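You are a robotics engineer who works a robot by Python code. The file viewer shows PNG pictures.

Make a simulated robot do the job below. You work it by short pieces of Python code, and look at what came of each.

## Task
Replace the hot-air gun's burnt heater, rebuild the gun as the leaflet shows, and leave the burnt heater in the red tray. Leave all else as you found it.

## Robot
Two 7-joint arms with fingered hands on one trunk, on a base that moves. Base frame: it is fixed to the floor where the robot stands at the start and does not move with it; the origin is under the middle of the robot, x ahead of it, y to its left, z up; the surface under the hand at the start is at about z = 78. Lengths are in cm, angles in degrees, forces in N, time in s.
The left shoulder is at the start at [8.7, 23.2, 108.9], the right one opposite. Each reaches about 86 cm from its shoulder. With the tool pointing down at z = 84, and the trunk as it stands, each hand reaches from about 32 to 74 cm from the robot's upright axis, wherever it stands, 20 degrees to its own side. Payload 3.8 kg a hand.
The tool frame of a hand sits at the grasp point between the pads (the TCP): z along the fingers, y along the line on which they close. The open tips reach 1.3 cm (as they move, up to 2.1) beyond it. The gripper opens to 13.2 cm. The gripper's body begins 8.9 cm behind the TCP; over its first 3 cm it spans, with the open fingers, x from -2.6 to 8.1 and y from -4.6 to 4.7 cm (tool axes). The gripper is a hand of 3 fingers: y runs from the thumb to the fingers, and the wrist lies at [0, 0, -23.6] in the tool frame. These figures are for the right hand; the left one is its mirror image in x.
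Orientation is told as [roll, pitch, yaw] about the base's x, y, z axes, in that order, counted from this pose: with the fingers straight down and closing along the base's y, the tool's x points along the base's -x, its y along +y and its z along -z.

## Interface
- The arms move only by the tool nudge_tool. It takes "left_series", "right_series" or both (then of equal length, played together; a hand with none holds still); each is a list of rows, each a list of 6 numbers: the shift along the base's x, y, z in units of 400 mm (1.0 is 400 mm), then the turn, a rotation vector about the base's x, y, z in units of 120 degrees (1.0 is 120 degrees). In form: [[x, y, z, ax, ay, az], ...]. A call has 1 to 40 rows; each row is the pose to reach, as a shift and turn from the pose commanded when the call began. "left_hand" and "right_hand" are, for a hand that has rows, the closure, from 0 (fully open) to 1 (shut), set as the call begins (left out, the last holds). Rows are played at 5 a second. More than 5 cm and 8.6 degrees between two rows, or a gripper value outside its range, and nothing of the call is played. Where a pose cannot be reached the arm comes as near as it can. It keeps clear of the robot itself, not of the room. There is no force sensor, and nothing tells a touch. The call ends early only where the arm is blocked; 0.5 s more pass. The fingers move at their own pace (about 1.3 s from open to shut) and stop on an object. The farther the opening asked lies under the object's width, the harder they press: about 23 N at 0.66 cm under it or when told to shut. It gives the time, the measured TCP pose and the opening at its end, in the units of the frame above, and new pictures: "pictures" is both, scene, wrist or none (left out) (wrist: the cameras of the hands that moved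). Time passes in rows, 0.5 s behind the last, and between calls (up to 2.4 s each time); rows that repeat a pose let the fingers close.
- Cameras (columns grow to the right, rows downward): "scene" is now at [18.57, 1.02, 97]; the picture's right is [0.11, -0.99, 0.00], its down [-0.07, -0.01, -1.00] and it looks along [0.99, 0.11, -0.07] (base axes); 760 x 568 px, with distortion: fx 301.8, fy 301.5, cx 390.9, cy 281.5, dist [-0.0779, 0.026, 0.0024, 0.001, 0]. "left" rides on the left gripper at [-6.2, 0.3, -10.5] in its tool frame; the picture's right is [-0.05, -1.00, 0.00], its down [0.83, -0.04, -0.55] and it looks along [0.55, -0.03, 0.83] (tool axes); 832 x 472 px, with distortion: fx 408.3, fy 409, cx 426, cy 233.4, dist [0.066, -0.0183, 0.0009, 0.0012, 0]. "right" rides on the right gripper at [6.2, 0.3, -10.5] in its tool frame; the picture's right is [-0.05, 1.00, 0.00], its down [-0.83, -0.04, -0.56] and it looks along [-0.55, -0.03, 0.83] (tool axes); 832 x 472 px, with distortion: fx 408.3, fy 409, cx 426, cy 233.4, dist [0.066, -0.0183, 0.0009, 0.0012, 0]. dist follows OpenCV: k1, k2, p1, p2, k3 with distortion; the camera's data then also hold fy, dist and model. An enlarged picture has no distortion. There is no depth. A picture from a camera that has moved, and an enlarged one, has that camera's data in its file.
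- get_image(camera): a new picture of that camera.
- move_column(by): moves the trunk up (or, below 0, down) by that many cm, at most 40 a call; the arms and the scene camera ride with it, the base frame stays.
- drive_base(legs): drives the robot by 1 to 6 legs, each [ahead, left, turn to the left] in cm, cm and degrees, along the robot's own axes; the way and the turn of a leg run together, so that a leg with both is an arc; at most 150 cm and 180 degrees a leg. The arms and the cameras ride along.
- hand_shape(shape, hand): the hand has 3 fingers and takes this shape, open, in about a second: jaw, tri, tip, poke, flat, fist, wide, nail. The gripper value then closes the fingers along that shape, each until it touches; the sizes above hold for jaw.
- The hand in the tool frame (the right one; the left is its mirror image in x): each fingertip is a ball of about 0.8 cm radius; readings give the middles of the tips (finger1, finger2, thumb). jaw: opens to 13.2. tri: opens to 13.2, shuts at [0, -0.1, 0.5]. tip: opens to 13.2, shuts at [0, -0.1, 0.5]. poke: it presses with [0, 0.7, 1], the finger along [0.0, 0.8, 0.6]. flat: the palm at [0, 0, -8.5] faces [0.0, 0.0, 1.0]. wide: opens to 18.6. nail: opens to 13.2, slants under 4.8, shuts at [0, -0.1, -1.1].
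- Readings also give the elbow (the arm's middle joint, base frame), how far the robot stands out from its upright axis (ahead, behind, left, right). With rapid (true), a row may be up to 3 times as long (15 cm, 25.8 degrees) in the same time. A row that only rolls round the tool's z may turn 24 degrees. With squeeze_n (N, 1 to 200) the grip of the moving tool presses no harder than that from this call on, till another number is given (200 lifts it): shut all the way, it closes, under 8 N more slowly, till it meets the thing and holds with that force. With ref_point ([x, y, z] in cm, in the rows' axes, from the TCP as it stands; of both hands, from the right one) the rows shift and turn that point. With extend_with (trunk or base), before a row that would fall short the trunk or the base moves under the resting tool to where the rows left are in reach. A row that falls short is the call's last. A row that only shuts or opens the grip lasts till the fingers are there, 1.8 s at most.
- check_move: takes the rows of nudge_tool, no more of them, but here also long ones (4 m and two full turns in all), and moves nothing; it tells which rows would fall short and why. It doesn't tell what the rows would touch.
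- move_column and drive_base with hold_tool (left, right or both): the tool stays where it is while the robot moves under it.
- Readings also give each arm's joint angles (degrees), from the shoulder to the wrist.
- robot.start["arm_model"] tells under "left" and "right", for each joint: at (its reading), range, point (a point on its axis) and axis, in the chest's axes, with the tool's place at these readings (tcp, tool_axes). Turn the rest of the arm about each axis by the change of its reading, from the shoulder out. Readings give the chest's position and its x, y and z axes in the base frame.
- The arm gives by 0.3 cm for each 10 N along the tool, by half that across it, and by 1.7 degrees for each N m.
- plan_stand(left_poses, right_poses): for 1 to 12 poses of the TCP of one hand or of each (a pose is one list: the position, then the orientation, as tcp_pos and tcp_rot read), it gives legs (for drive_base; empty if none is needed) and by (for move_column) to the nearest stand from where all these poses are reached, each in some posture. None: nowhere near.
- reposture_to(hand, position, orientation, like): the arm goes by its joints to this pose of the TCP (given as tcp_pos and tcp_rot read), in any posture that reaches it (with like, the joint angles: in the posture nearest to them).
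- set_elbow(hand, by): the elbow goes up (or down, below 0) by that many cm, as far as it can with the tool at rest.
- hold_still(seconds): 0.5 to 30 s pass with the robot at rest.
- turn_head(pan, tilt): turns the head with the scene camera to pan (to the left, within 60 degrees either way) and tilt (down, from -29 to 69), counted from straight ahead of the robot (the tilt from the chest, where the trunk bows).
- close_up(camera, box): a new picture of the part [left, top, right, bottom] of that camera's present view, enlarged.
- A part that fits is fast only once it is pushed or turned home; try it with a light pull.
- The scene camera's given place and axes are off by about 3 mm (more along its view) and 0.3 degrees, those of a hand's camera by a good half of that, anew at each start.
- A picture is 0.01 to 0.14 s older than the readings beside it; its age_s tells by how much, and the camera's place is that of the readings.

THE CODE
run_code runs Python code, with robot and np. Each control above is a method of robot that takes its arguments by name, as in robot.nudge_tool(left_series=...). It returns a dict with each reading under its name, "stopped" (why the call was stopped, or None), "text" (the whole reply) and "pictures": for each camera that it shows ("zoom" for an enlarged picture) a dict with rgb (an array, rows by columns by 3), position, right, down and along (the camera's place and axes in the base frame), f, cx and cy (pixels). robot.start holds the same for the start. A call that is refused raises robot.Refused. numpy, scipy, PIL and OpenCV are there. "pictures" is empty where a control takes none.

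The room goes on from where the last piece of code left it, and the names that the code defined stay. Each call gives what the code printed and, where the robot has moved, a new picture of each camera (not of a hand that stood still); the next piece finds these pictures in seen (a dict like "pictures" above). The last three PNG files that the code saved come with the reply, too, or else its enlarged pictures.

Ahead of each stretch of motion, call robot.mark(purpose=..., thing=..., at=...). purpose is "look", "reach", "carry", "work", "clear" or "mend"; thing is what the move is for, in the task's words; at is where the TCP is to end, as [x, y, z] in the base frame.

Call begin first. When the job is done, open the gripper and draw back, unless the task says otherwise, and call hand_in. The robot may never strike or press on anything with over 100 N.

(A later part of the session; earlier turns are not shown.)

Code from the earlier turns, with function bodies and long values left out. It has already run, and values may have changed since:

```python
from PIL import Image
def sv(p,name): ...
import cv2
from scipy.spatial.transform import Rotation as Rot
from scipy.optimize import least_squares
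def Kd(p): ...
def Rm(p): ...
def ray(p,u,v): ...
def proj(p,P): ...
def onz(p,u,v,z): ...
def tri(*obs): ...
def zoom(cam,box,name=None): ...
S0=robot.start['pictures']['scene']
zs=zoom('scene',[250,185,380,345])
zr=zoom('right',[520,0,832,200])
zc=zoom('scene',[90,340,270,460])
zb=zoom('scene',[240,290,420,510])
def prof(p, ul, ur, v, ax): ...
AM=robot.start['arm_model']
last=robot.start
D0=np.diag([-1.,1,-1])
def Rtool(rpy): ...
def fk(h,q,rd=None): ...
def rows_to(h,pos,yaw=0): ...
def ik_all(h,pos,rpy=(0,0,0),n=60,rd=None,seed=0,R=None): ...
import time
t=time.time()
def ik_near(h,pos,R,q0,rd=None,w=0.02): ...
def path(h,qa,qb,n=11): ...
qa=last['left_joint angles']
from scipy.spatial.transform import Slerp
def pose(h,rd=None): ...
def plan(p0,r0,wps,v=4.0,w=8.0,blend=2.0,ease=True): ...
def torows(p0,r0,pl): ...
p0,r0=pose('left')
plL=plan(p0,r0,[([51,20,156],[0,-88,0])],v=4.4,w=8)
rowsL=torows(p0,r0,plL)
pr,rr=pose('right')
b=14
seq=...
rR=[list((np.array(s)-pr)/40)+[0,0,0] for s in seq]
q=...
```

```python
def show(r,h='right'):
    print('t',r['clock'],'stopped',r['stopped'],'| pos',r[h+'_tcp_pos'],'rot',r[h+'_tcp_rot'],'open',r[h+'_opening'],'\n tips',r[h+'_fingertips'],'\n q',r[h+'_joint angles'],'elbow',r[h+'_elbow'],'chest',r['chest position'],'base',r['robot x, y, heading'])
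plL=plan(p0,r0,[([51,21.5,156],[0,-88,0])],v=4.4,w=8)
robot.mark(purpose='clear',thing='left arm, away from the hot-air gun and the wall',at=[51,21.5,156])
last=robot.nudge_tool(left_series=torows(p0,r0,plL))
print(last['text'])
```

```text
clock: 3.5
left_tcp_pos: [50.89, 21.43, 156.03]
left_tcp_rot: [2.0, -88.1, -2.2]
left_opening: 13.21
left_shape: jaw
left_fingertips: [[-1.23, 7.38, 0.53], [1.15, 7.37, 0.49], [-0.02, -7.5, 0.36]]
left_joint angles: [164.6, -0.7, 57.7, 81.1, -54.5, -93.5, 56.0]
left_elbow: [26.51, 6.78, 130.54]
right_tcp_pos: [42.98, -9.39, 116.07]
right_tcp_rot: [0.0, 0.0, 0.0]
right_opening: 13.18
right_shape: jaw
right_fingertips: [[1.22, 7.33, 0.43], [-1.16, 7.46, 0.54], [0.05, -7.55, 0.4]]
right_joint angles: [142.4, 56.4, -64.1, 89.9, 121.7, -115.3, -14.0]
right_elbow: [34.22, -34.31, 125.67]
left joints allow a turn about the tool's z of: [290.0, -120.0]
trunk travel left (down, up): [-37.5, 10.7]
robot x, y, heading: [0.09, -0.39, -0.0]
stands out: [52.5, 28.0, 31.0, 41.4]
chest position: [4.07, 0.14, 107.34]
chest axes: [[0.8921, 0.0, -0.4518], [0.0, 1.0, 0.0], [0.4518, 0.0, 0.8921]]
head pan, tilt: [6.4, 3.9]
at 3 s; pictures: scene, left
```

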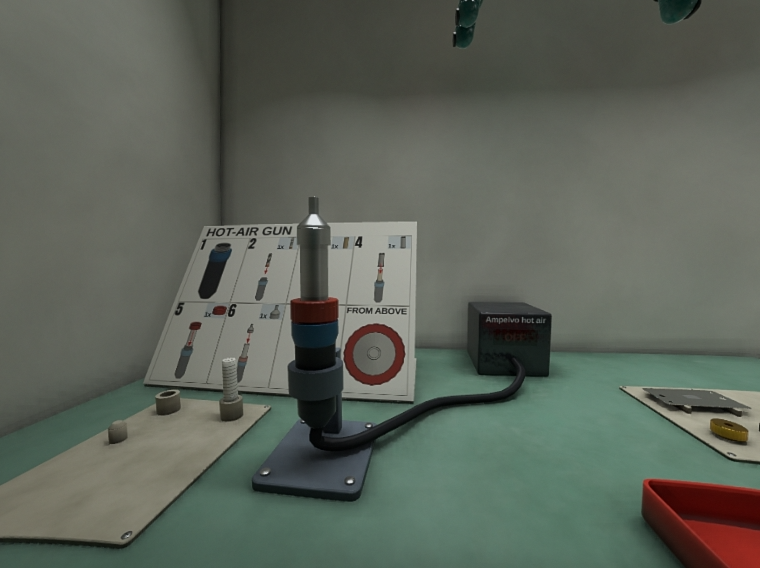

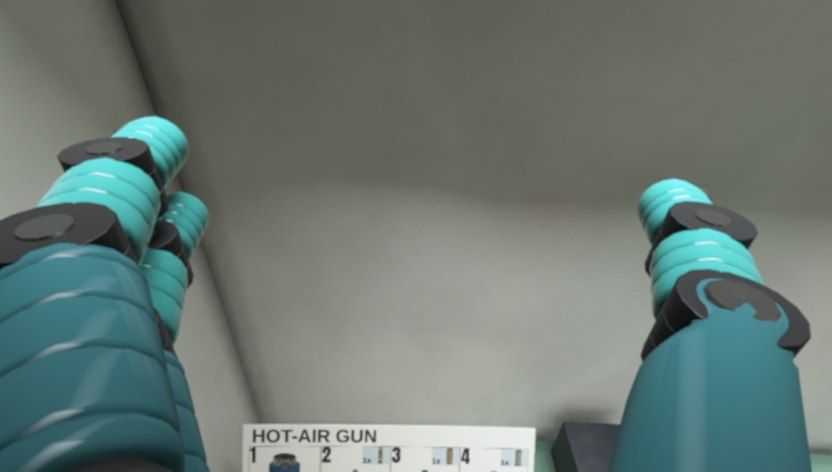

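```python
robot.mark(purpose='reach',thing='hot-air gun',at=[43,3.6,116])
last=robot.drive_base(legs=[[0,13,0]])
print(last['text'])
```

```text
clock: 5.8
left_tcp_pos: [50.99, 34.45, 155.99]
left_tcp_rot: [2.1, -88.0, -2.4]
left_opening: 13.21
left_shape: jaw
left_fingertips: [[-1.23, 7.38, 0.53], [1.15, 7.37, 0.49], [-0.02, -7.5, 0.36]]
left_joint angles: [164.5, -0.7, 57.7, 81.2, -54.5, -93.5, 55.9]
left_elbow: [26.44, 19.84, 130.67]
right_tcp_pos: [42.96, 3.72, 116.09]
right_tcp_rot: [0.0, 0.0, -0.1]
right_opening: 13.18
right_shape: jaw
right_fingertips: [[1.22, 7.33, 0.43], [-1.16, 7.46, 0.54], [0.05, -7.55, 0.4]]
right_joint angles: [142.4, 56.4, -64.1, 89.9, 121.7, -115.3, -14.0]
right_elbow: [34.05, -21.03, 125.19]
trunk travel left (down, up): [-37.4, 10.7]
robot x, y, heading: [0.28, 13.18, -0.0]
stands out: [52.5, 28.0, 31.0, 41.4]
chest position: [4.22, 13.0, 107.4]
chest axes: [[0.8922, -0.0011, -0.4517], [0.0014, 1.0, 0.0002], [0.4517, -0.0008, 0.8922]]
head pan, tilt: [6.4, 3.9]
at 6 s; pictures: scene, right, left
```

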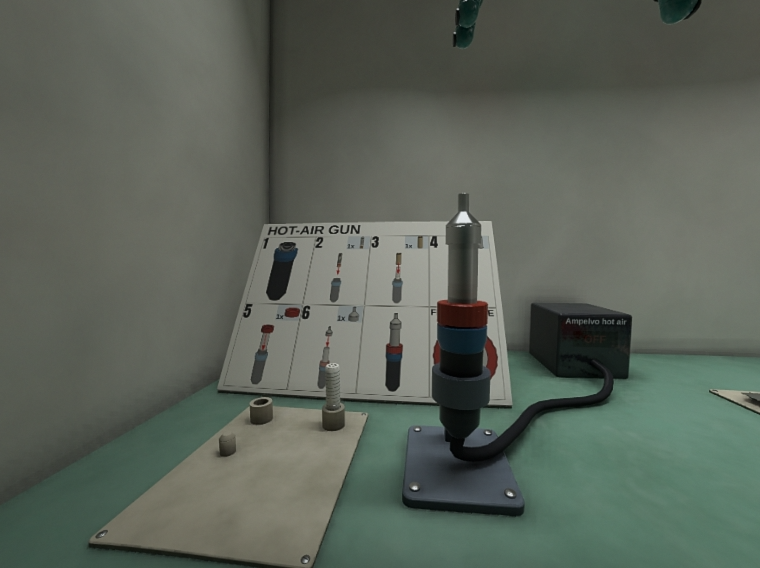

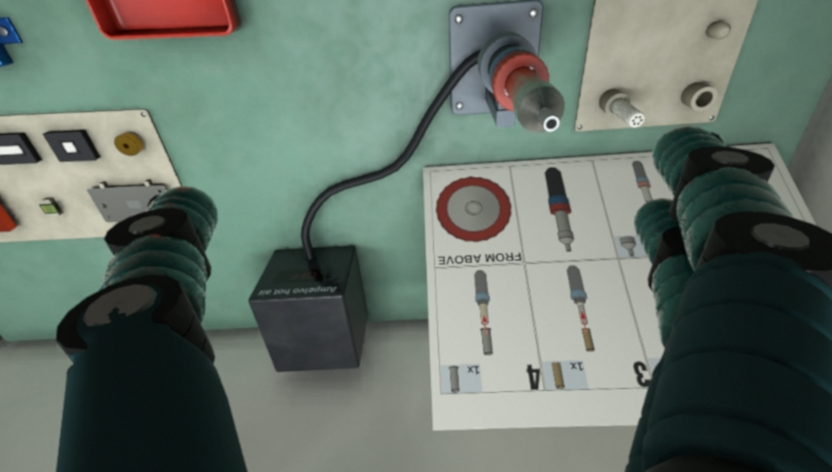

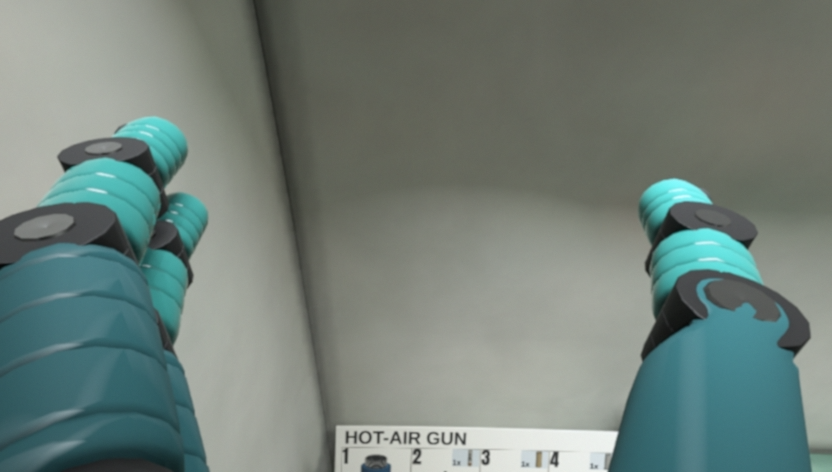

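```python
S1=seen['scene'];R1=seen['right']
zl1=zoom('scene',[310,230,450,400],'a.png')
zs1=zoom('scene',[400,185,530,345],'b.png')
zr1=zoom('right',[440,0,740,170],'c.png')
print({a:b for a,b in S1.items() if a!='rgb'});print({a:b for a,b in R1.items() if a!='rgb'})
```

```text
{'position': array([18.56, 14.07, 96.9 ]), 'right': array([ 0.11, -0.99, -0.  ]), 'down': array([-0.07, -0.01, -1.  ]), 'along': array([ 0.99,  0.11, -0.07]), 'f': 301.8, 'cx': 390.9, 'cy': 281.5, 'fy': 301.5, 'dist': array([-0.08,  0.03,  0.  ,  0.  ,  0.  ]), 'model': 'radial', 'age_s': 0.097}
{'position': array([ 36.84,   3.77, 126.69]), 'right': array([0.05, 1.  , 0.  ]), 'down': array([ 0.83, -0.04,  0.56]), 'along': array([ 0.56, -0.03, -0.83]), 'f': 408.3, 'cx': 426.0, 'cy': 233.4, 'fy': 409.0, 'dist': array([ 0.07, -0.02,  0.  ,  0.  ,  0.  ]), 'model': 'radial', 'age_s': 0.073}
at 6 s; pictures: a.png, b.png, c.png
```

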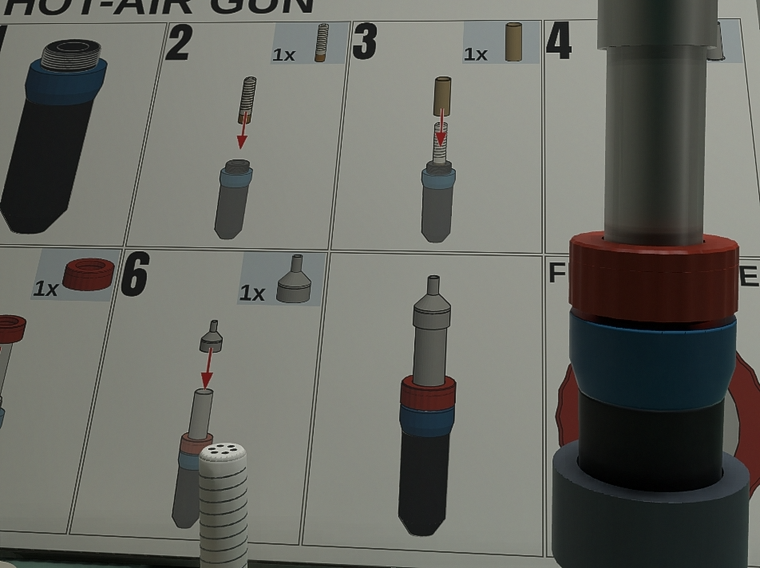

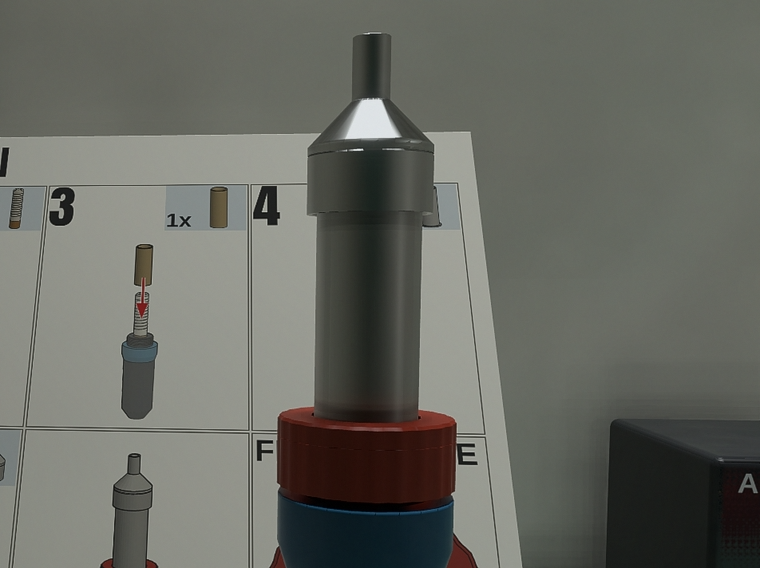

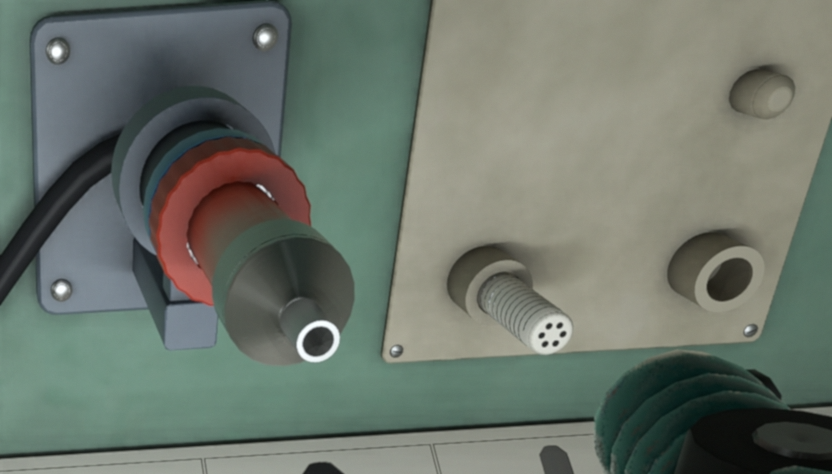

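```python
zc1=zoom('scene',[205,350,375,470],'a.png')
zb1=zoom('scene',[390,400,540,520],'b.png')
```

```text
at 6 s; pictures: a.png, b.png
```

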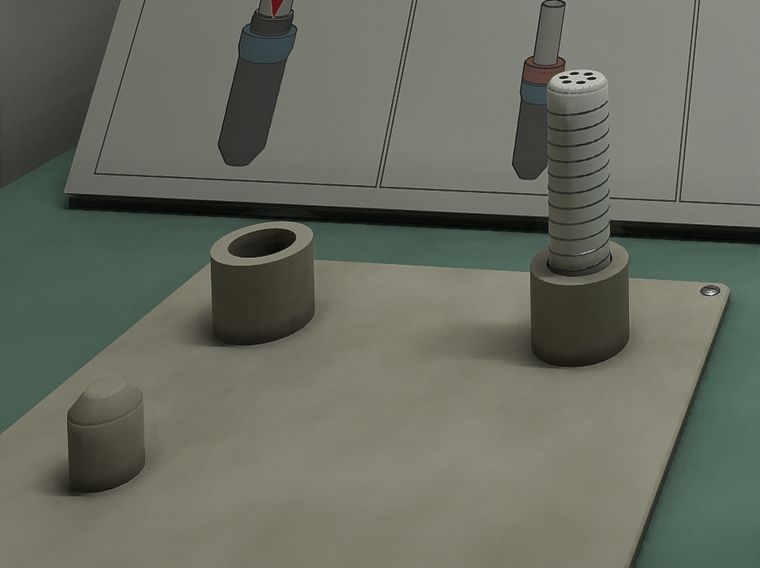

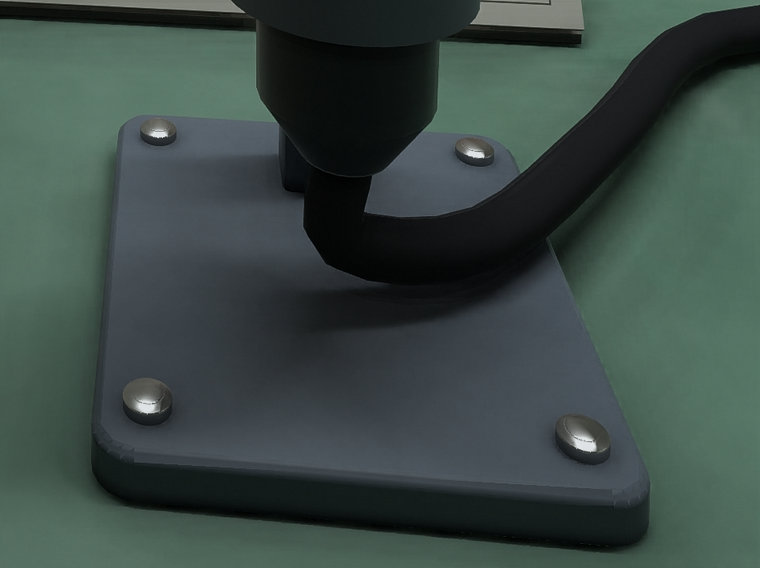

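```python
feat={'tip':[(zs,379,52),(zr,680,260),(zs1,372,34),(zr1,318,341)],
'cup':[(zc,331,260),(zr,776,221),(zc1,262,244),(zr1,730,279)],
'heater':[(zc,592,118),(zc1,577,78),(zr1,552,334)],
'peg':[(zc,116,382),(zc1,105,386),(zr1,781,98)],
'bscrew':[(zc,741,303),(zr,467,285),(zc1,710,290),(zr1,396,351)],
'FR':[(zb,434,485),(zr,219,23),(zb1,583,436),(zr1,57,50)],
'FL':[(zb,217,466),(zr,398,12),(zb1,147,398),(zr1,265,37)],
'BR':[(zb,483,341),(zr,191,231),(zb1,474,149),(zr1,61,290)]}
for k,o in feat.items(): print(k,'all',tri(*o),'now',tri(*o[-2:]))
G=np.array([45.4,11.15])
for nm,a in dict(tip=(353,391,35),cone_bot=(308,434,153),noz_bot=(307,433,214),tube=(315.5,420.5,300),ringtop=(278,456,418),ringbot=(277.5,455,490),blue=(278,453,500)).items(): print(nm,prof(zs1,*a,G))
print(onz(R1,105,35,79.8),onz(R1,235,30,79.8))
```

```text
tip all (array([ 45.35,  10.89, 102.77]), [0.24, 0.08, 0.15, 0.16]) now (array([ 45.42,  10.73, 102.78]), [0.01, 0.01])
cup all (array([51.94, 34.08, 79.62]), [0.25, 0.12, 0.13, 0.24]) now (array([52.1 , 34.03, 79.43]), [0.06, 0.06])
heater all (array([51.99, 24.79, 84.72]), [0.26, 0.08, 0.19]) now (array([52.13, 24.72, 84.64]), [0.04, 0.04])
peg all (array([45.25, 33.99, 79.4 ]), [0.23, 0.01, 0.23]) now (array([45.38, 33.98, 79.27]), [0.1, 0.1])
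bscrew all (array([55.1 , 21.86, 77.34]), [0.23, 0.22, 0.2, 0.23]) now (array([55.26, 21.72, 77.14]), [0.01, 0.01])
FR all (array([42.37,  7.07, 77.96]), [0.24, 0.27, 0.3, 0.25]) now (array([42.51,  6.81, 77.7 ]), [0.07, 0.07])
FL all (array([42.37, 14.89, 77.94]), [0.29, 0.18, 0.21, 0.25]) now (array([42.52, 14.71, 77.7 ]), [0.0, 0.0])
BR all (array([51.41,  7.12, 77.97]), [0.2, 0.3, 0.3, 0.23]) now (array([51.58,  6.87, 77.77]), [0.08, 0.08])
tip dia 0.91 off -0.42 z 102.73
cone_bot dia 3.03 off -0.42 z 99.85
noz_bot dia 3.04 off -0.42 z 98.35
tube dia 2.55 off -0.41 z 96.22
ringtop dia 4.35 off -0.41 z 93.27
ringbot dia 4.36 off -0.42 z 91.44
blue dia 4.30 off -0.40 z 91.18
[ 42.29 -29.13  79.8 ] [ 42.27 -16.01  79.8 ]
at 6 s; pictures: none, as the robot has not moved
```

```python
G=np.array([45.42,10.73]); HN=np.array([52.13,24.72]); PEG=np.array([45.38,33.98]); ZB=77.1
CMD=list(pose('right'))
def play(pl,grip=None,sq=None,pics=None,quiet=False):
    global last,CMD
    kw=dict(right_series=torows(CMD[0],CMD[1],pl))
    if grip is not None: kw['right_hand']=float(grip)
    if sq is not None: kw['squeeze_n']=sq
    if pics: kw['pictures']=pics
    last=robot.nudge_tool(**kw)
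    if last['stopped'] or 'short' in last['text']:
        print(last['text']); CMD=list(pose('right')); raise RuntimeError('stopped')
    CMD=[pl[-1][0].copy(),pl[-1][1]]
    if not quiet:
        p,r=pose('right'); print('t',last['clock'],'pos',p,'err',p-CMD[0],'rot',last['right_tcp_rot'],'rerr',(r*CMD[1].inv()).as_rotvec(degrees=True),'open',last['right_opening'],'\n  tips',last['right_fingertips'],'q',last['right_joint angles'])
    return last
def go(wps,grip=None,sq=None,pics=None,v=4.0,w=8.0,blend=2.0,quiet=False):
    return play(plan(CMD[0],CMD[1],wps,v=v,w=w,blend=blend),grip,sq,pics,quiet)
def grip(c,sq=None,pics=None): return play([(CMD[0].copy(),CMD[1])],c,sq,pics)
def cl(o): return 1-o/13.2
def P3(xy,z,dx=0,dy=0): return np.array([xy[0]+dx,xy[1]+dy,z])
def tipsW(rd=None):
    rd=rd or last; p,r=pose('right',rd); return p+np.array(rd['right_fingertips'])@(r.as_matrix()@D0).T
tgt=P3(G,100.2,dy=-0.12)
robot.mark(purpose='reach',thing='nozzle',at=list(tgt))
go([(P3(G,106,dy=-0.12),[0,0,0]),(tgt,None,2.0)],grip=cl(5.6))
print(tipsW()); print(last['text'])
```

```text
t 7.9 pos [ 45.3   10.68 100.23] err [-0.12  0.07  0.03] rot [0.0, 0.0, -0.1] rerr [ 0.   0.  -0.1] open 5.52 
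  tips [[1.16, 3.43, 0.5], [-1.21, 3.56, 0.52], [-0.05, -3.75, 0.35]] q [134.8, 49.4, -78.1, 99.1, 112.9, -93.2, -9.9]
[[44.15 14.11 99.73]
 [46.52 14.24 99.71]
 [45.34  6.93 99.88]]
clock: 7.9
left_tcp_pos: [50.93, 34.51, 155.99]
left_tcp_rot: [1.4, -88.0, -1.9]
left_opening: 13.21
left_shape: jaw
left_fingertips: [[-1.23, 7.38, 0.53], [1.15, 7.37, 0.49], [-0.02, -7.5, 0.36]]
left_joint angles: [164.8, -0.5, 57.6, 80.8, -54.5, -93.5, 56.1]
left_elbow: [26.34, 20.01, 130.81]
right_tcp_pos: [45.3, 10.68, 100.23]
right_tcp_rot: [0.0, 0.0, -0.1]
right_opening: 5.52
right_shape: jaw
right_fingertips: [[1.16, 3.43, 0.5], [-1.21, 3.56, 0.52], [-0.05, -3.75, 0.35]]
right_joint angles: [134.8, 49.4, -78.1, 99.1, 112.9, -93.2, -9.9]
right_elbow: [37.53, -17.87, 121.2]
right joints allow a turn about the tool's z of: [200.0, -160.0]
trunk travel left (down, up): [-37.4, 10.7]
robot x, y, heading: [0.28, 13.19, -0.0]
stands out: [52.5, 28.0, 31.0, 36.8]
chest position: [4.16, 13.1, 107.26]
chest axes: [[0.8911, -0.0012, -0.4538], [0.0014, 1.0, 0.0], [0.4538, -0.0006, 0.8911]]
head pan, tilt: [6.4, 3.9]
at 8 s; pictures: scene, right
```

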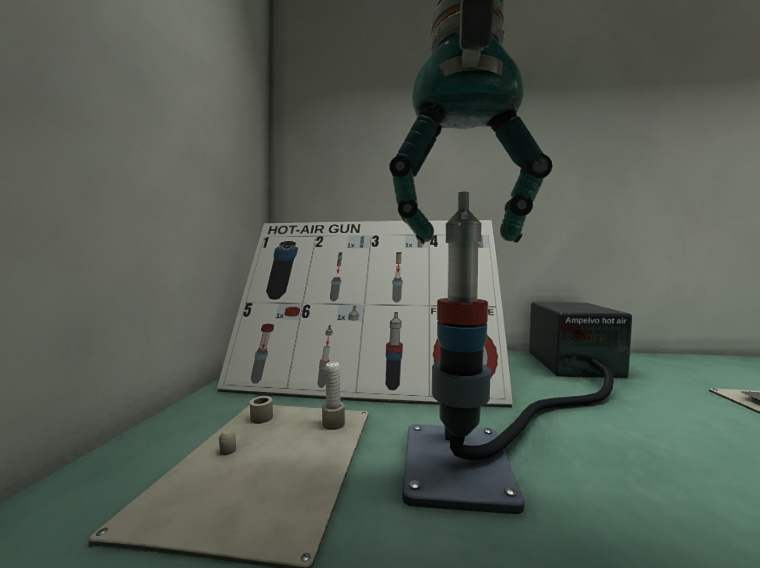

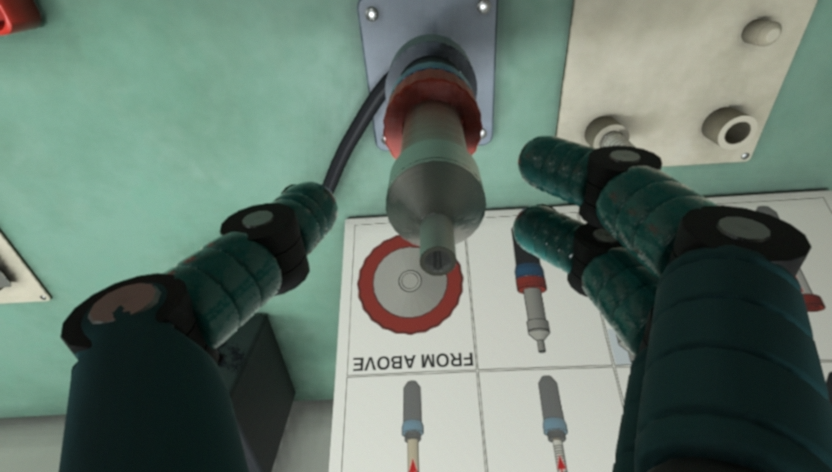

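```python
def circ(c,r,ax=(0,0,1),n=72):
    ax=np.array(ax,float);ax/=np.linalg.norm(ax);u=np.cross(ax,[0,1,0]);u/=np.linalg.norm(u);v=np.cross(ax,u)
    t=np.linspace(0,2*np.pi,n+1);return np.array(c)+r*(np.outer(np.cos(t),u)+np.outer(np.sin(t),v))
def over(p,name,circles=(),tips=True,gain=1.4):
    im=np.clip(p['rgb'].astype(float)*gain,0,255).astype(np.uint8).copy()
    def dots(P,col):
        for u,v in proj(p,P):
            if abs(u)<5000 and abs(v)<5000: cv2.circle(im,(int(round(u)),int(round(v))),1,col,-1)
    for c in circles: dots(circ(*c),(255,255,0))
    if tips:
        for t in tipsW(): dots(circ(t,0.8,t-p['position'],36),(255,0,255))
    Image.fromarray(im).save(name)
def zat(cam,P,half,name=None):
    base=robot.get_image(camera=cam)['pictures'][cam]; u,v=proj(base,P)[0]; H,W=base['rgb'].shape[:2]
    hw=half*W/H; l=np.clip(u-hw,0,W-2*hw); t=np.clip(v-half,0,H-2*half)
    return zoom(cam,[l,t,l+2*hw,t+2*half],name)
gun=[(P3(G,102.75),.455),(P3(G,99.88),1.52),(P3(G,98.35),1.52),(P3(G,93.27),2.17),(P3(G,91.44),2.17)]
a=zat('scene',P3(G,99),70); over(a,'a.png',gun)
b=zat('right',P3(G,99),115); over(b,'b.png',gun)
print(a['position'],b['position'])
```

```text
[18.55 14.1  96.76] [ 39.17  10.82 110.8 ]
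at 8 s; pictures: a.png, b.png
```

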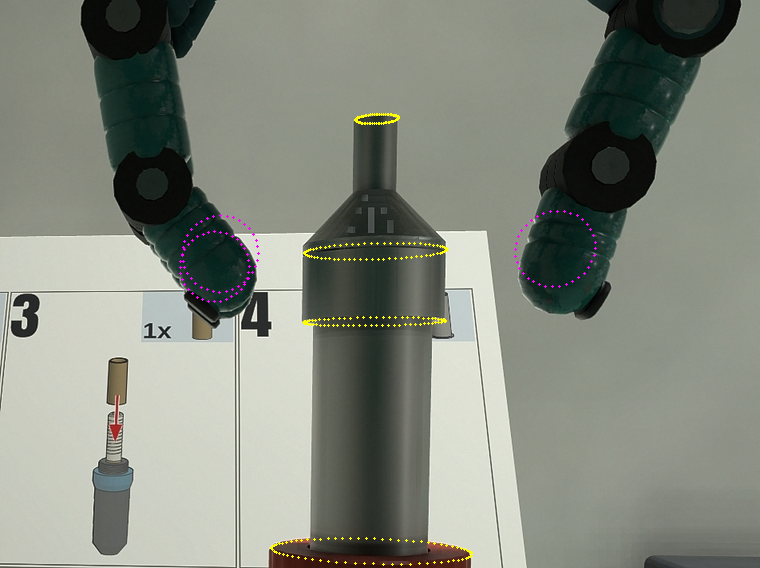

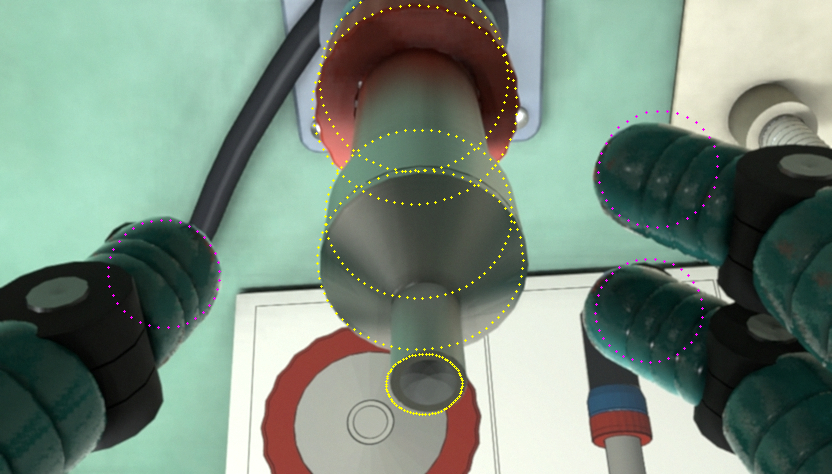

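```python
T=tipsW()
a=zat('scene',P3(G,99.3),48); over(a,'a.png',[],tips=False,gain=2.2)
b=zat('right',P3(G,99.3,dy=3.2),70); over(b,'b.png',[],tips=False,gain=1.6)
c=zat('right',P3(G,99.3,dy=-3.6),70); over(c,'c.png',[],tips=False,gain=1.6)
for p in (a,b,c): print(proj(p,T), [0.8*p['f']/np.linalg.norm(t-p['position']) for t in T])
```

```text
[[150.12 258.34]
 [142.05 277.27]
 [641.85 251.19]] [np.float64(53.99312483894438), np.float64(49.473522967942536), np.float64(49.84670095088566)]
[[ 469.58  127.51]
 [ 454.91  358.22]
 [-336.62  298.03]] [np.float64(88.31152474232047), np.float64(80.85907403774173), np.float64(84.55887753851604)]
[[1182.24   93.75]
 [1167.58  324.33]
 [ 376.51  264.18]] [np.float64(88.2606320612991), np.float64(80.81247609851813), np.float64(84.5101474549324)]
at 8 s; pictures: a.png, b.png, c.png
```

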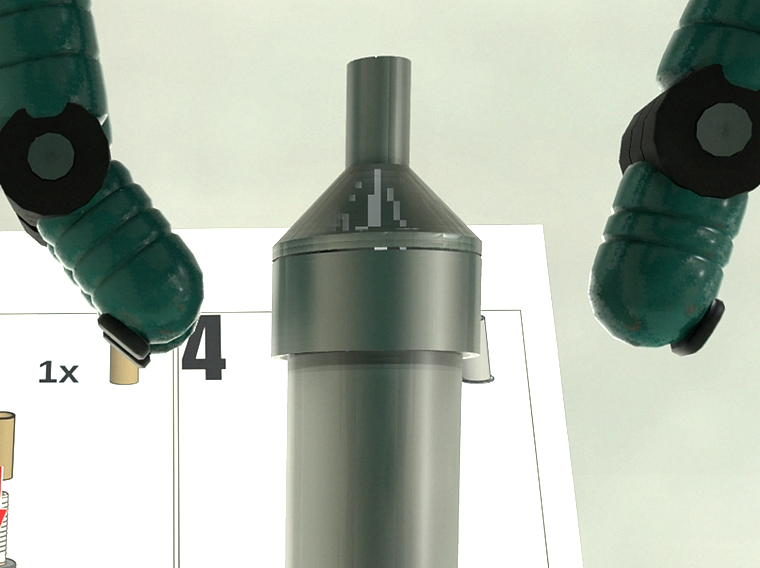

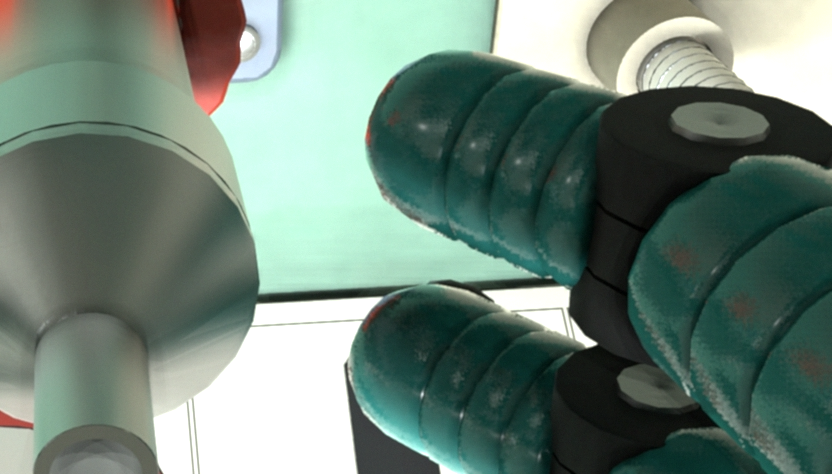

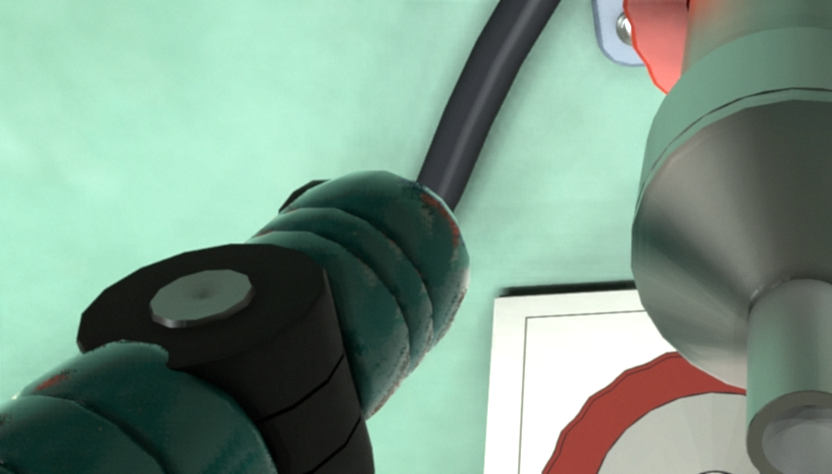

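```python
for i,o in enumerate([[(a,150,287),(b,452,136)],[(a,146,302),(b,430,364)],[(a,644,290),(c,382,257)]]):
    X,e=tri(*o); print(X,e,X-T[i])
over(S1,'a.png',[],tips=False)
rd=robot.start
for h,box in (('left',[0,110,150,200]),('right',[420,0,510,68])):
    p,r=pose(h,rd); TT=p+np.array(rd[h+'_fingertips'])@(r.as_matrix()@D0).T; print(h,proj(S0,TT))
im=np.clip(S0['rgb']*1.8,0,255).astype(np.uint8)
im=cv2.resize(im[:200],None,fx=2,fy=2,interpolation=cv2.INTER_CUBIC)
for h in ('left','right'):
    p,r=pose(h,rd); TT=p+np.array(rd[h+'_fingertips'])@(r.as_matrix()@D0).T
    for t in TT:
        for u,v in proj(S0,circ(t,0.8,t-S0['position'],20)): cv2.circle(im,(int(2*u+.5),int(2*v+.5)),1,(255,0,255),-1)
Image.fromarray(im).save('a.png')
```

```text
[44.4  14.1  99.34] [0.01, 0.01] [ 0.25 -0.02 -0.39]
[46.82 14.14 99.34] [0.03, 0.03] [ 0.3  -0.09 -0.37]
[45.58  6.81 99.34] [0.01, 0.01] [ 0.23 -0.12 -0.54]
left [[ 17.39 162.62]
 [-18.69 153.15]
 [122.12 150.79]]
right [[466.57  13.39]
 [461.05  38.02]
 [672.18   8.18]]
at 8 s; pictures: a.png
```

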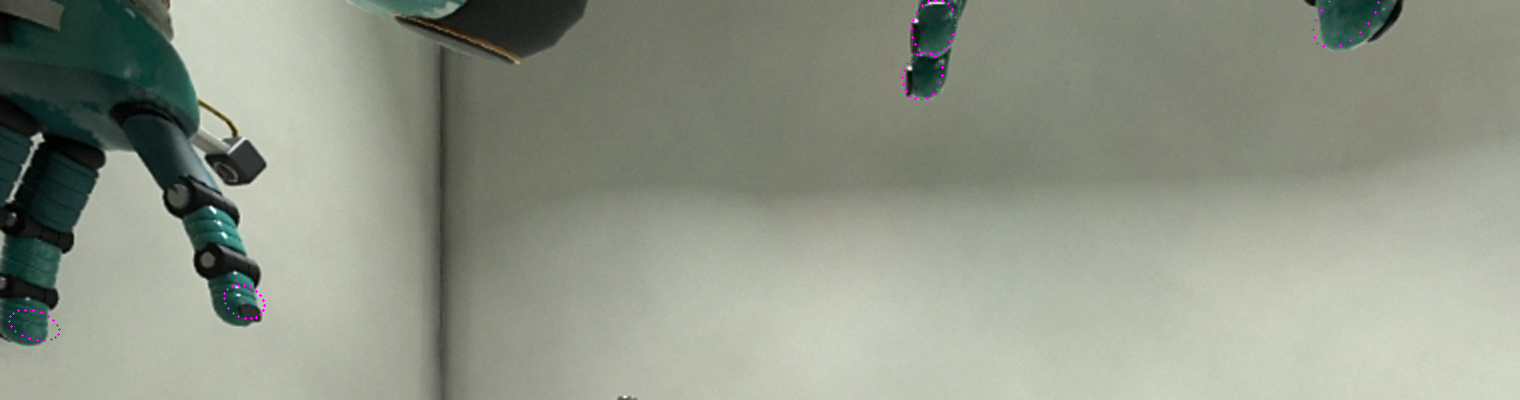

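```python
OFF=np.array([0.18,-0.145,-0.86])   # pinch centre in picture frame minus commanded TCP (yaw 0)
def yc(r): R=r+0.8; return (R-np.sqrt(R*R-1.44))/2
def gp(xy,zt,r): return P3(xy,zt,dy=-yc(r))-OFF
tN=gp(G,99.17,1.52); print(tN)
go([(tN,)],blend=0.5)
grip(1.0,sq=20)
a=zat('scene',P3(G,99.3),48); over(a,'a.png',gun[:3],tips=False,gain=2.0)
b=zat('right',P3(G,99),90); over(b,'b.png',gun[:3],tips=False)
```

```text
[ 45.24  10.71 100.03]
t 8.4 pos [ 45.28  10.64 100.08] err [ 0.04 -0.07  0.05] rot [0.0, 0.0, -0.1] rerr [ 0.   0.  -0.1] open 5.58 
  tips [[1.3, 3.53, 0.57], [-1.16, 3.61, 0.5], [-0.05, -3.75, 0.35]] q [134.6, 49.3, -78.2, 99.4, 112.8, -93.0, -9.5]
t 10.3 pos [ 45.3   10.64 100.05] err [ 0.06 -0.07  0.02] rot [0.0, 0.0, -0.1] rerr [ 0.   0.  -0.1] open 2.09 
  tips [[1.19, 1.95, 0.51], [-1.16, 1.67, 0.49], [-0.07, -1.94, 0.44]] q [134.6, 49.3, -78.2, 99.4, 112.8, -93.0, -9.5]
at 10 s; pictures: scene, right, a.png, b.png
```

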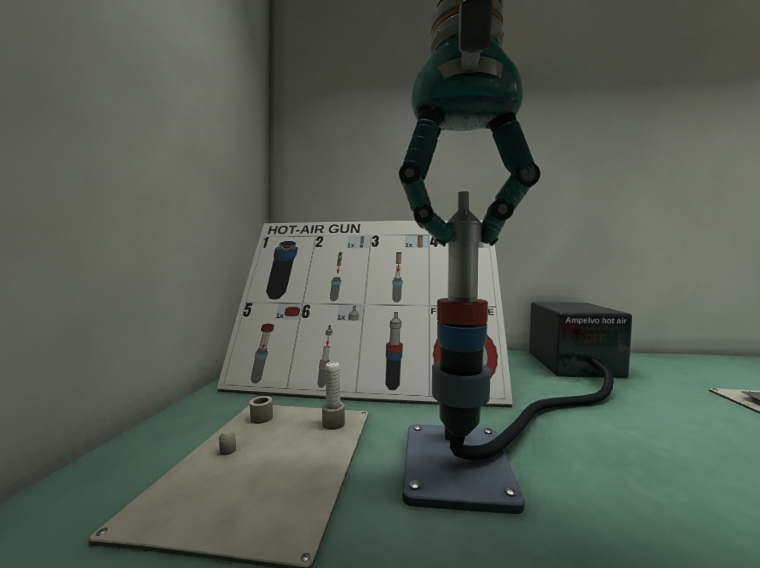

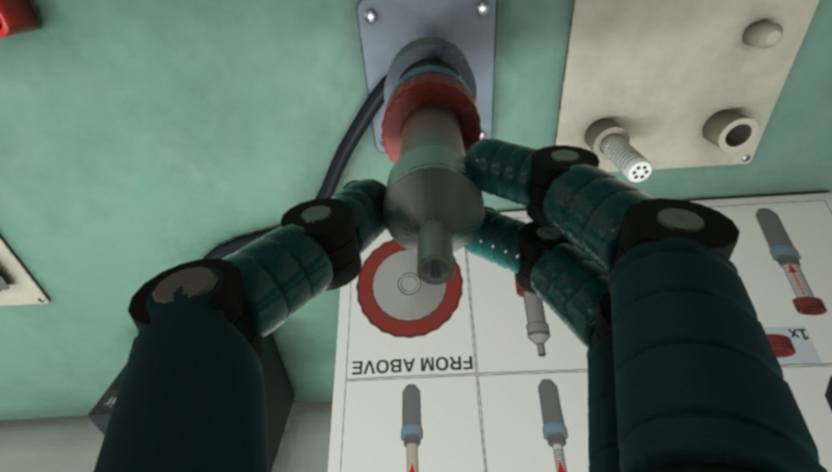

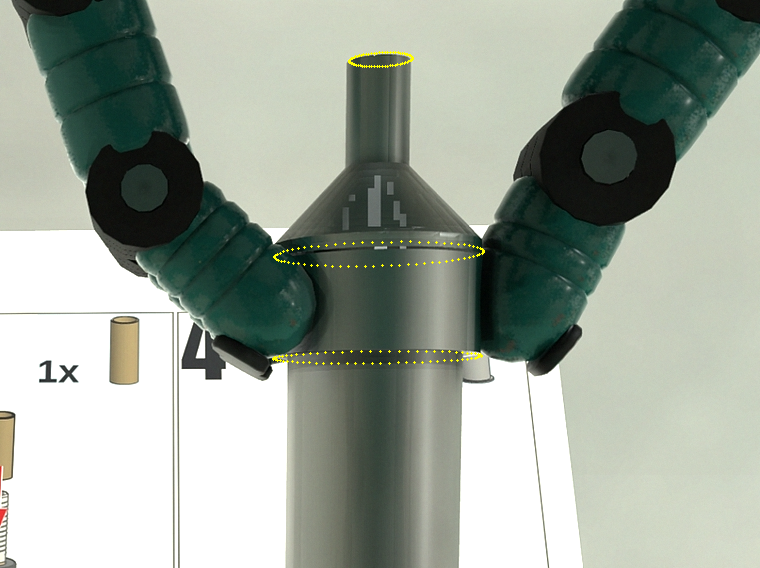

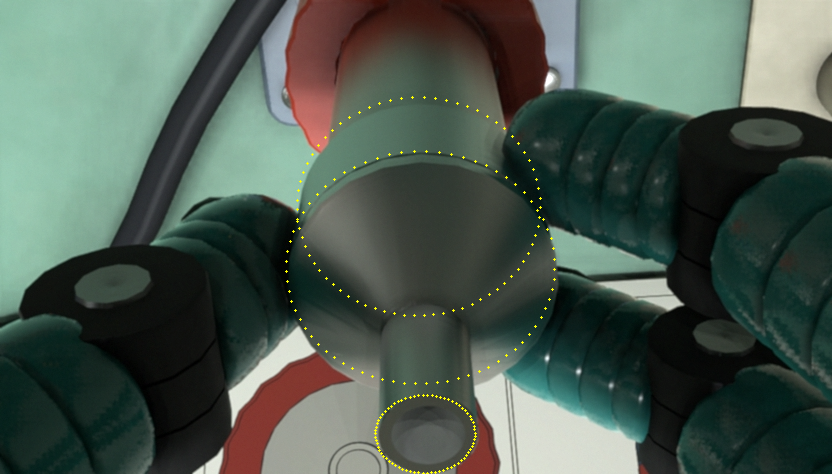

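```python
REC={'nozzle':dict(cmd=CMD[0].copy(),meas=pose('right')[0],tips=last['right_fingertips'])}
robot.mark(purpose='work',thing='nozzle',at=list(CMD[0]+[0,0,3.2]))
go([(CMD[0]+[0,0,3.2],)],v=0.8,blend=1.0)
a=zat('scene',P3(G,100.5),60); over(a,'a.png',[],tips=False,gain=2.0)
b=zat('right',P3(G,101),90); over(b,'b.png',[],tips=False)
```

```text
t 11.7 pos [ 45.23  10.64 103.24] err [-0.01 -0.07  0.01] rot [0.0, 0.0, -0.1] rerr [ 0.   0.  -0.1] open 2.13 
  tips [[1.19, 1.95, 0.51], [-1.16, 1.67, 0.49], [-0.04, -1.92, 0.43]] q [136.7, 49.1, -76.9, 96.6, 115.0, -95.9, -10.7]
at 12 s; pictures: scene, right, a.png, b.png
```

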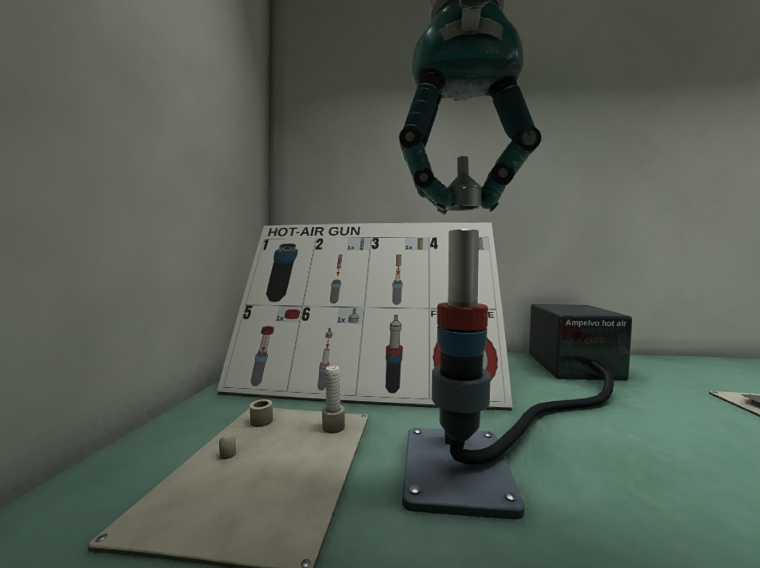

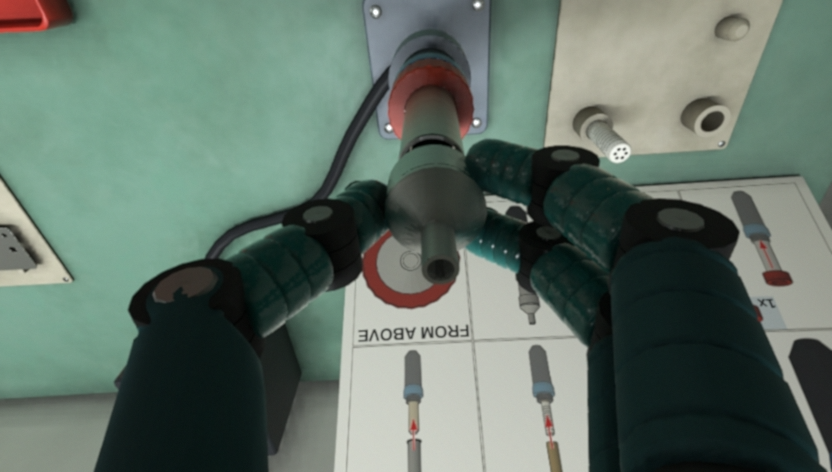

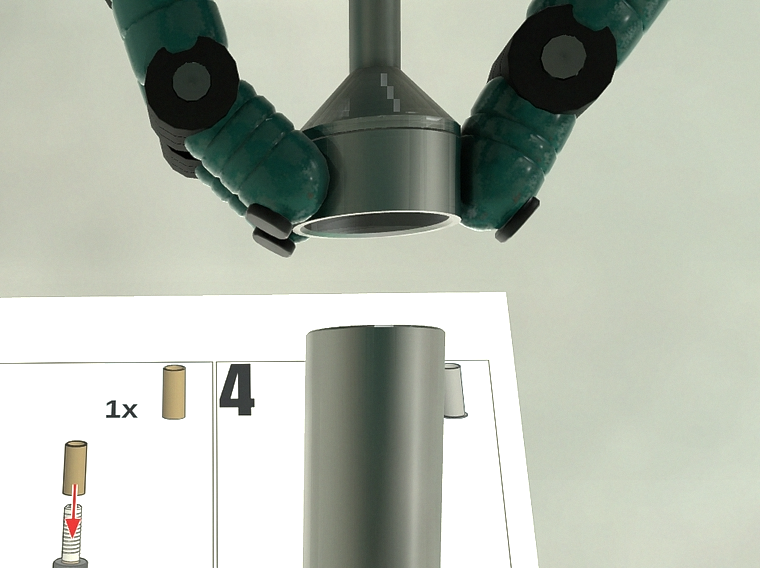

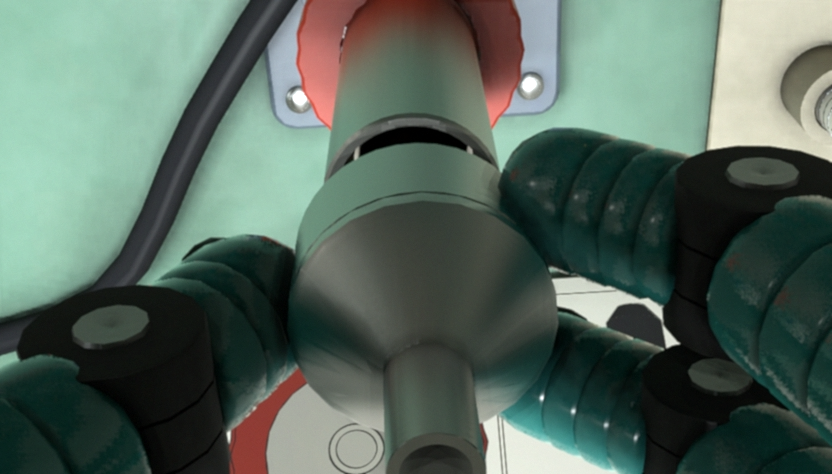

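```python
print('tube top',prof(a,306,445,331,G))
def oncyl(p,u,v,c,r):
    o,d=ray(p,u,v); A=d[:2]@d[:2];B=2*d[:2]@(o[:2]-c);C=(o[:2]-c)@(o[:2]-c)-r*r
    return o+d*(-B-np.sqrt(max(B*B-4*A*C,0)))/(2*A)
print(oncyl(zc1,580,365,HN,1.33),oncyl(zc1,262,341,np.array([52.1,34.03]),1.33),oncyl(zc1,106,488,PEG,0.76))
NZ=np.array([38.3,33.0])
tg=P3(NZ,77.05+2.04+0.15)
robot.mark(purpose='carry',thing='nozzle',at=list(tg))
go([([44,18,103.3],),(P3(NZ,86),),(tg,None,1.5)])
a=zat('scene',P3(NZ,78.5),60); over(a,'a.png',[],tips=True,gain=2.0)
b=zat('right',P3(NZ,78),110); over(b,'b.png',[],tips=False)
```

```text
tube top dia 2.54 off -0.00 z 99.79
[50.85 24.38 77.23] [50.9  33.46 77.29] [44.7  33.65 77.31]
t 14.9 pos [38.28 32.96 79.79] err [-0.02 -0.04  0.55] rot [0.2, 0.0, -0.2] rerr [ 0.2 -0.  -0.2] open 2.18 
  tips [[1.19, 1.95, 0.51], [-1.16, 1.67, 0.49], [0.07, -1.79, 0.37]] q [126.8, 6.0, -90.8, 75.9, 100.0, -74.2, 4.8]
at 15 s; pictures: scene, right, a.png, b.png
```

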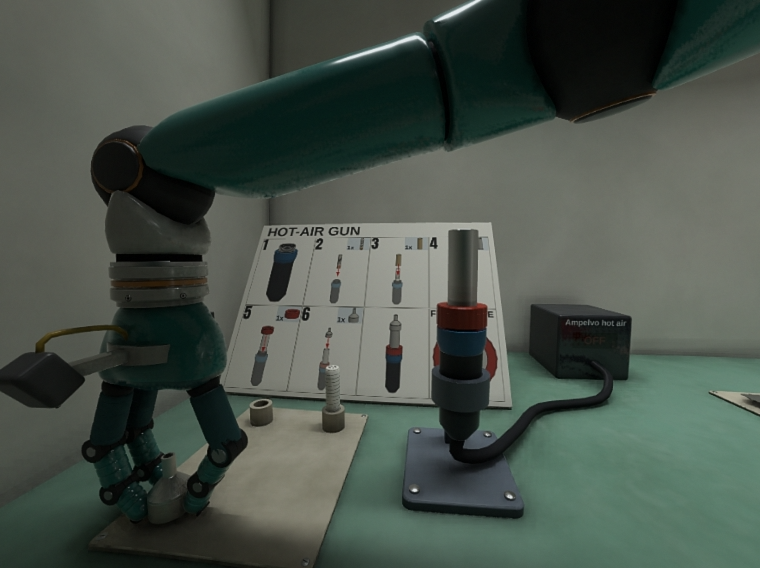

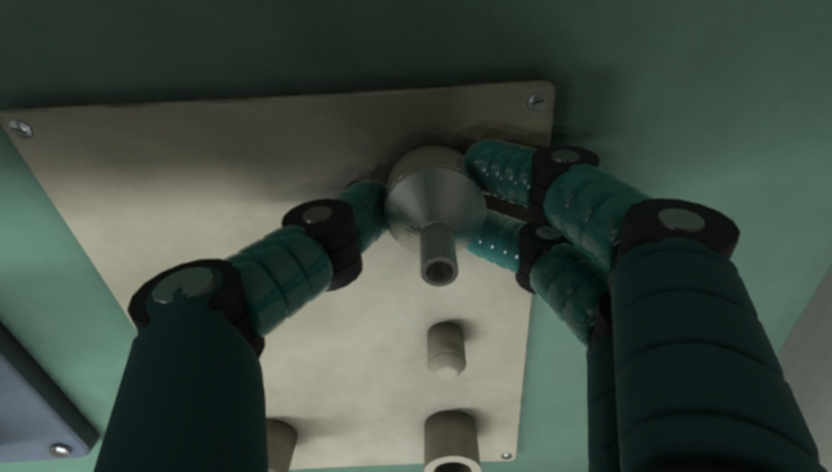

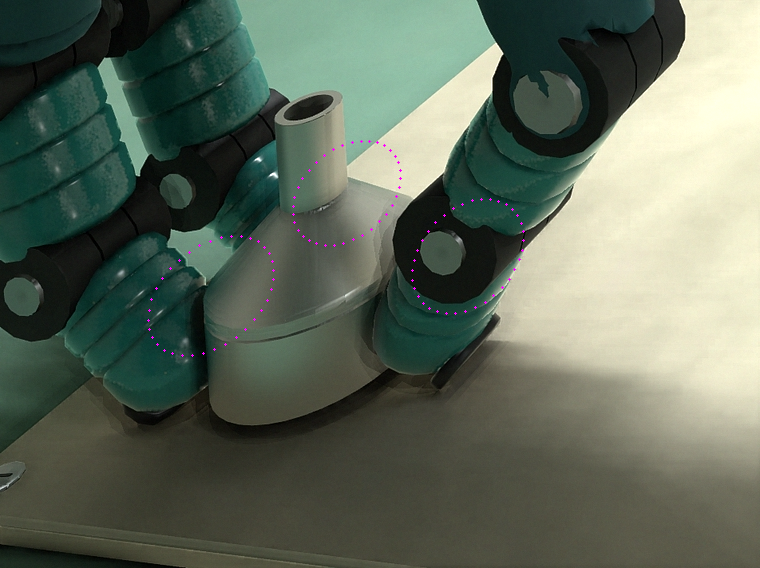

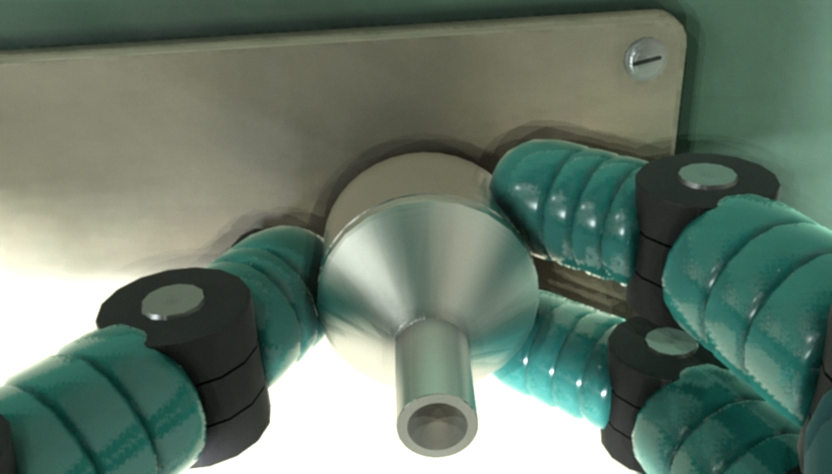

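```python
HIST={'nz_down':dict(scene=seen['scene'],right=seen['right'],rd=last,za=a,zb=b)}
k1=zoom('right',[0,60,600,472],'a.png')
k2=zoom('right',[400,300,600,472],'b.png')
k3=zoom('scene',[80,380,400,568],'c.png')
print(seen['scene']['position'],seen['scene']['along'],last['chest position'])
```

```text
[18.52 14.07 97.11] [ 0.99  0.11 -0.07] [3.95, 13.0, 107.47]
at 15 s; pictures: a.png, b.png, c.png
```

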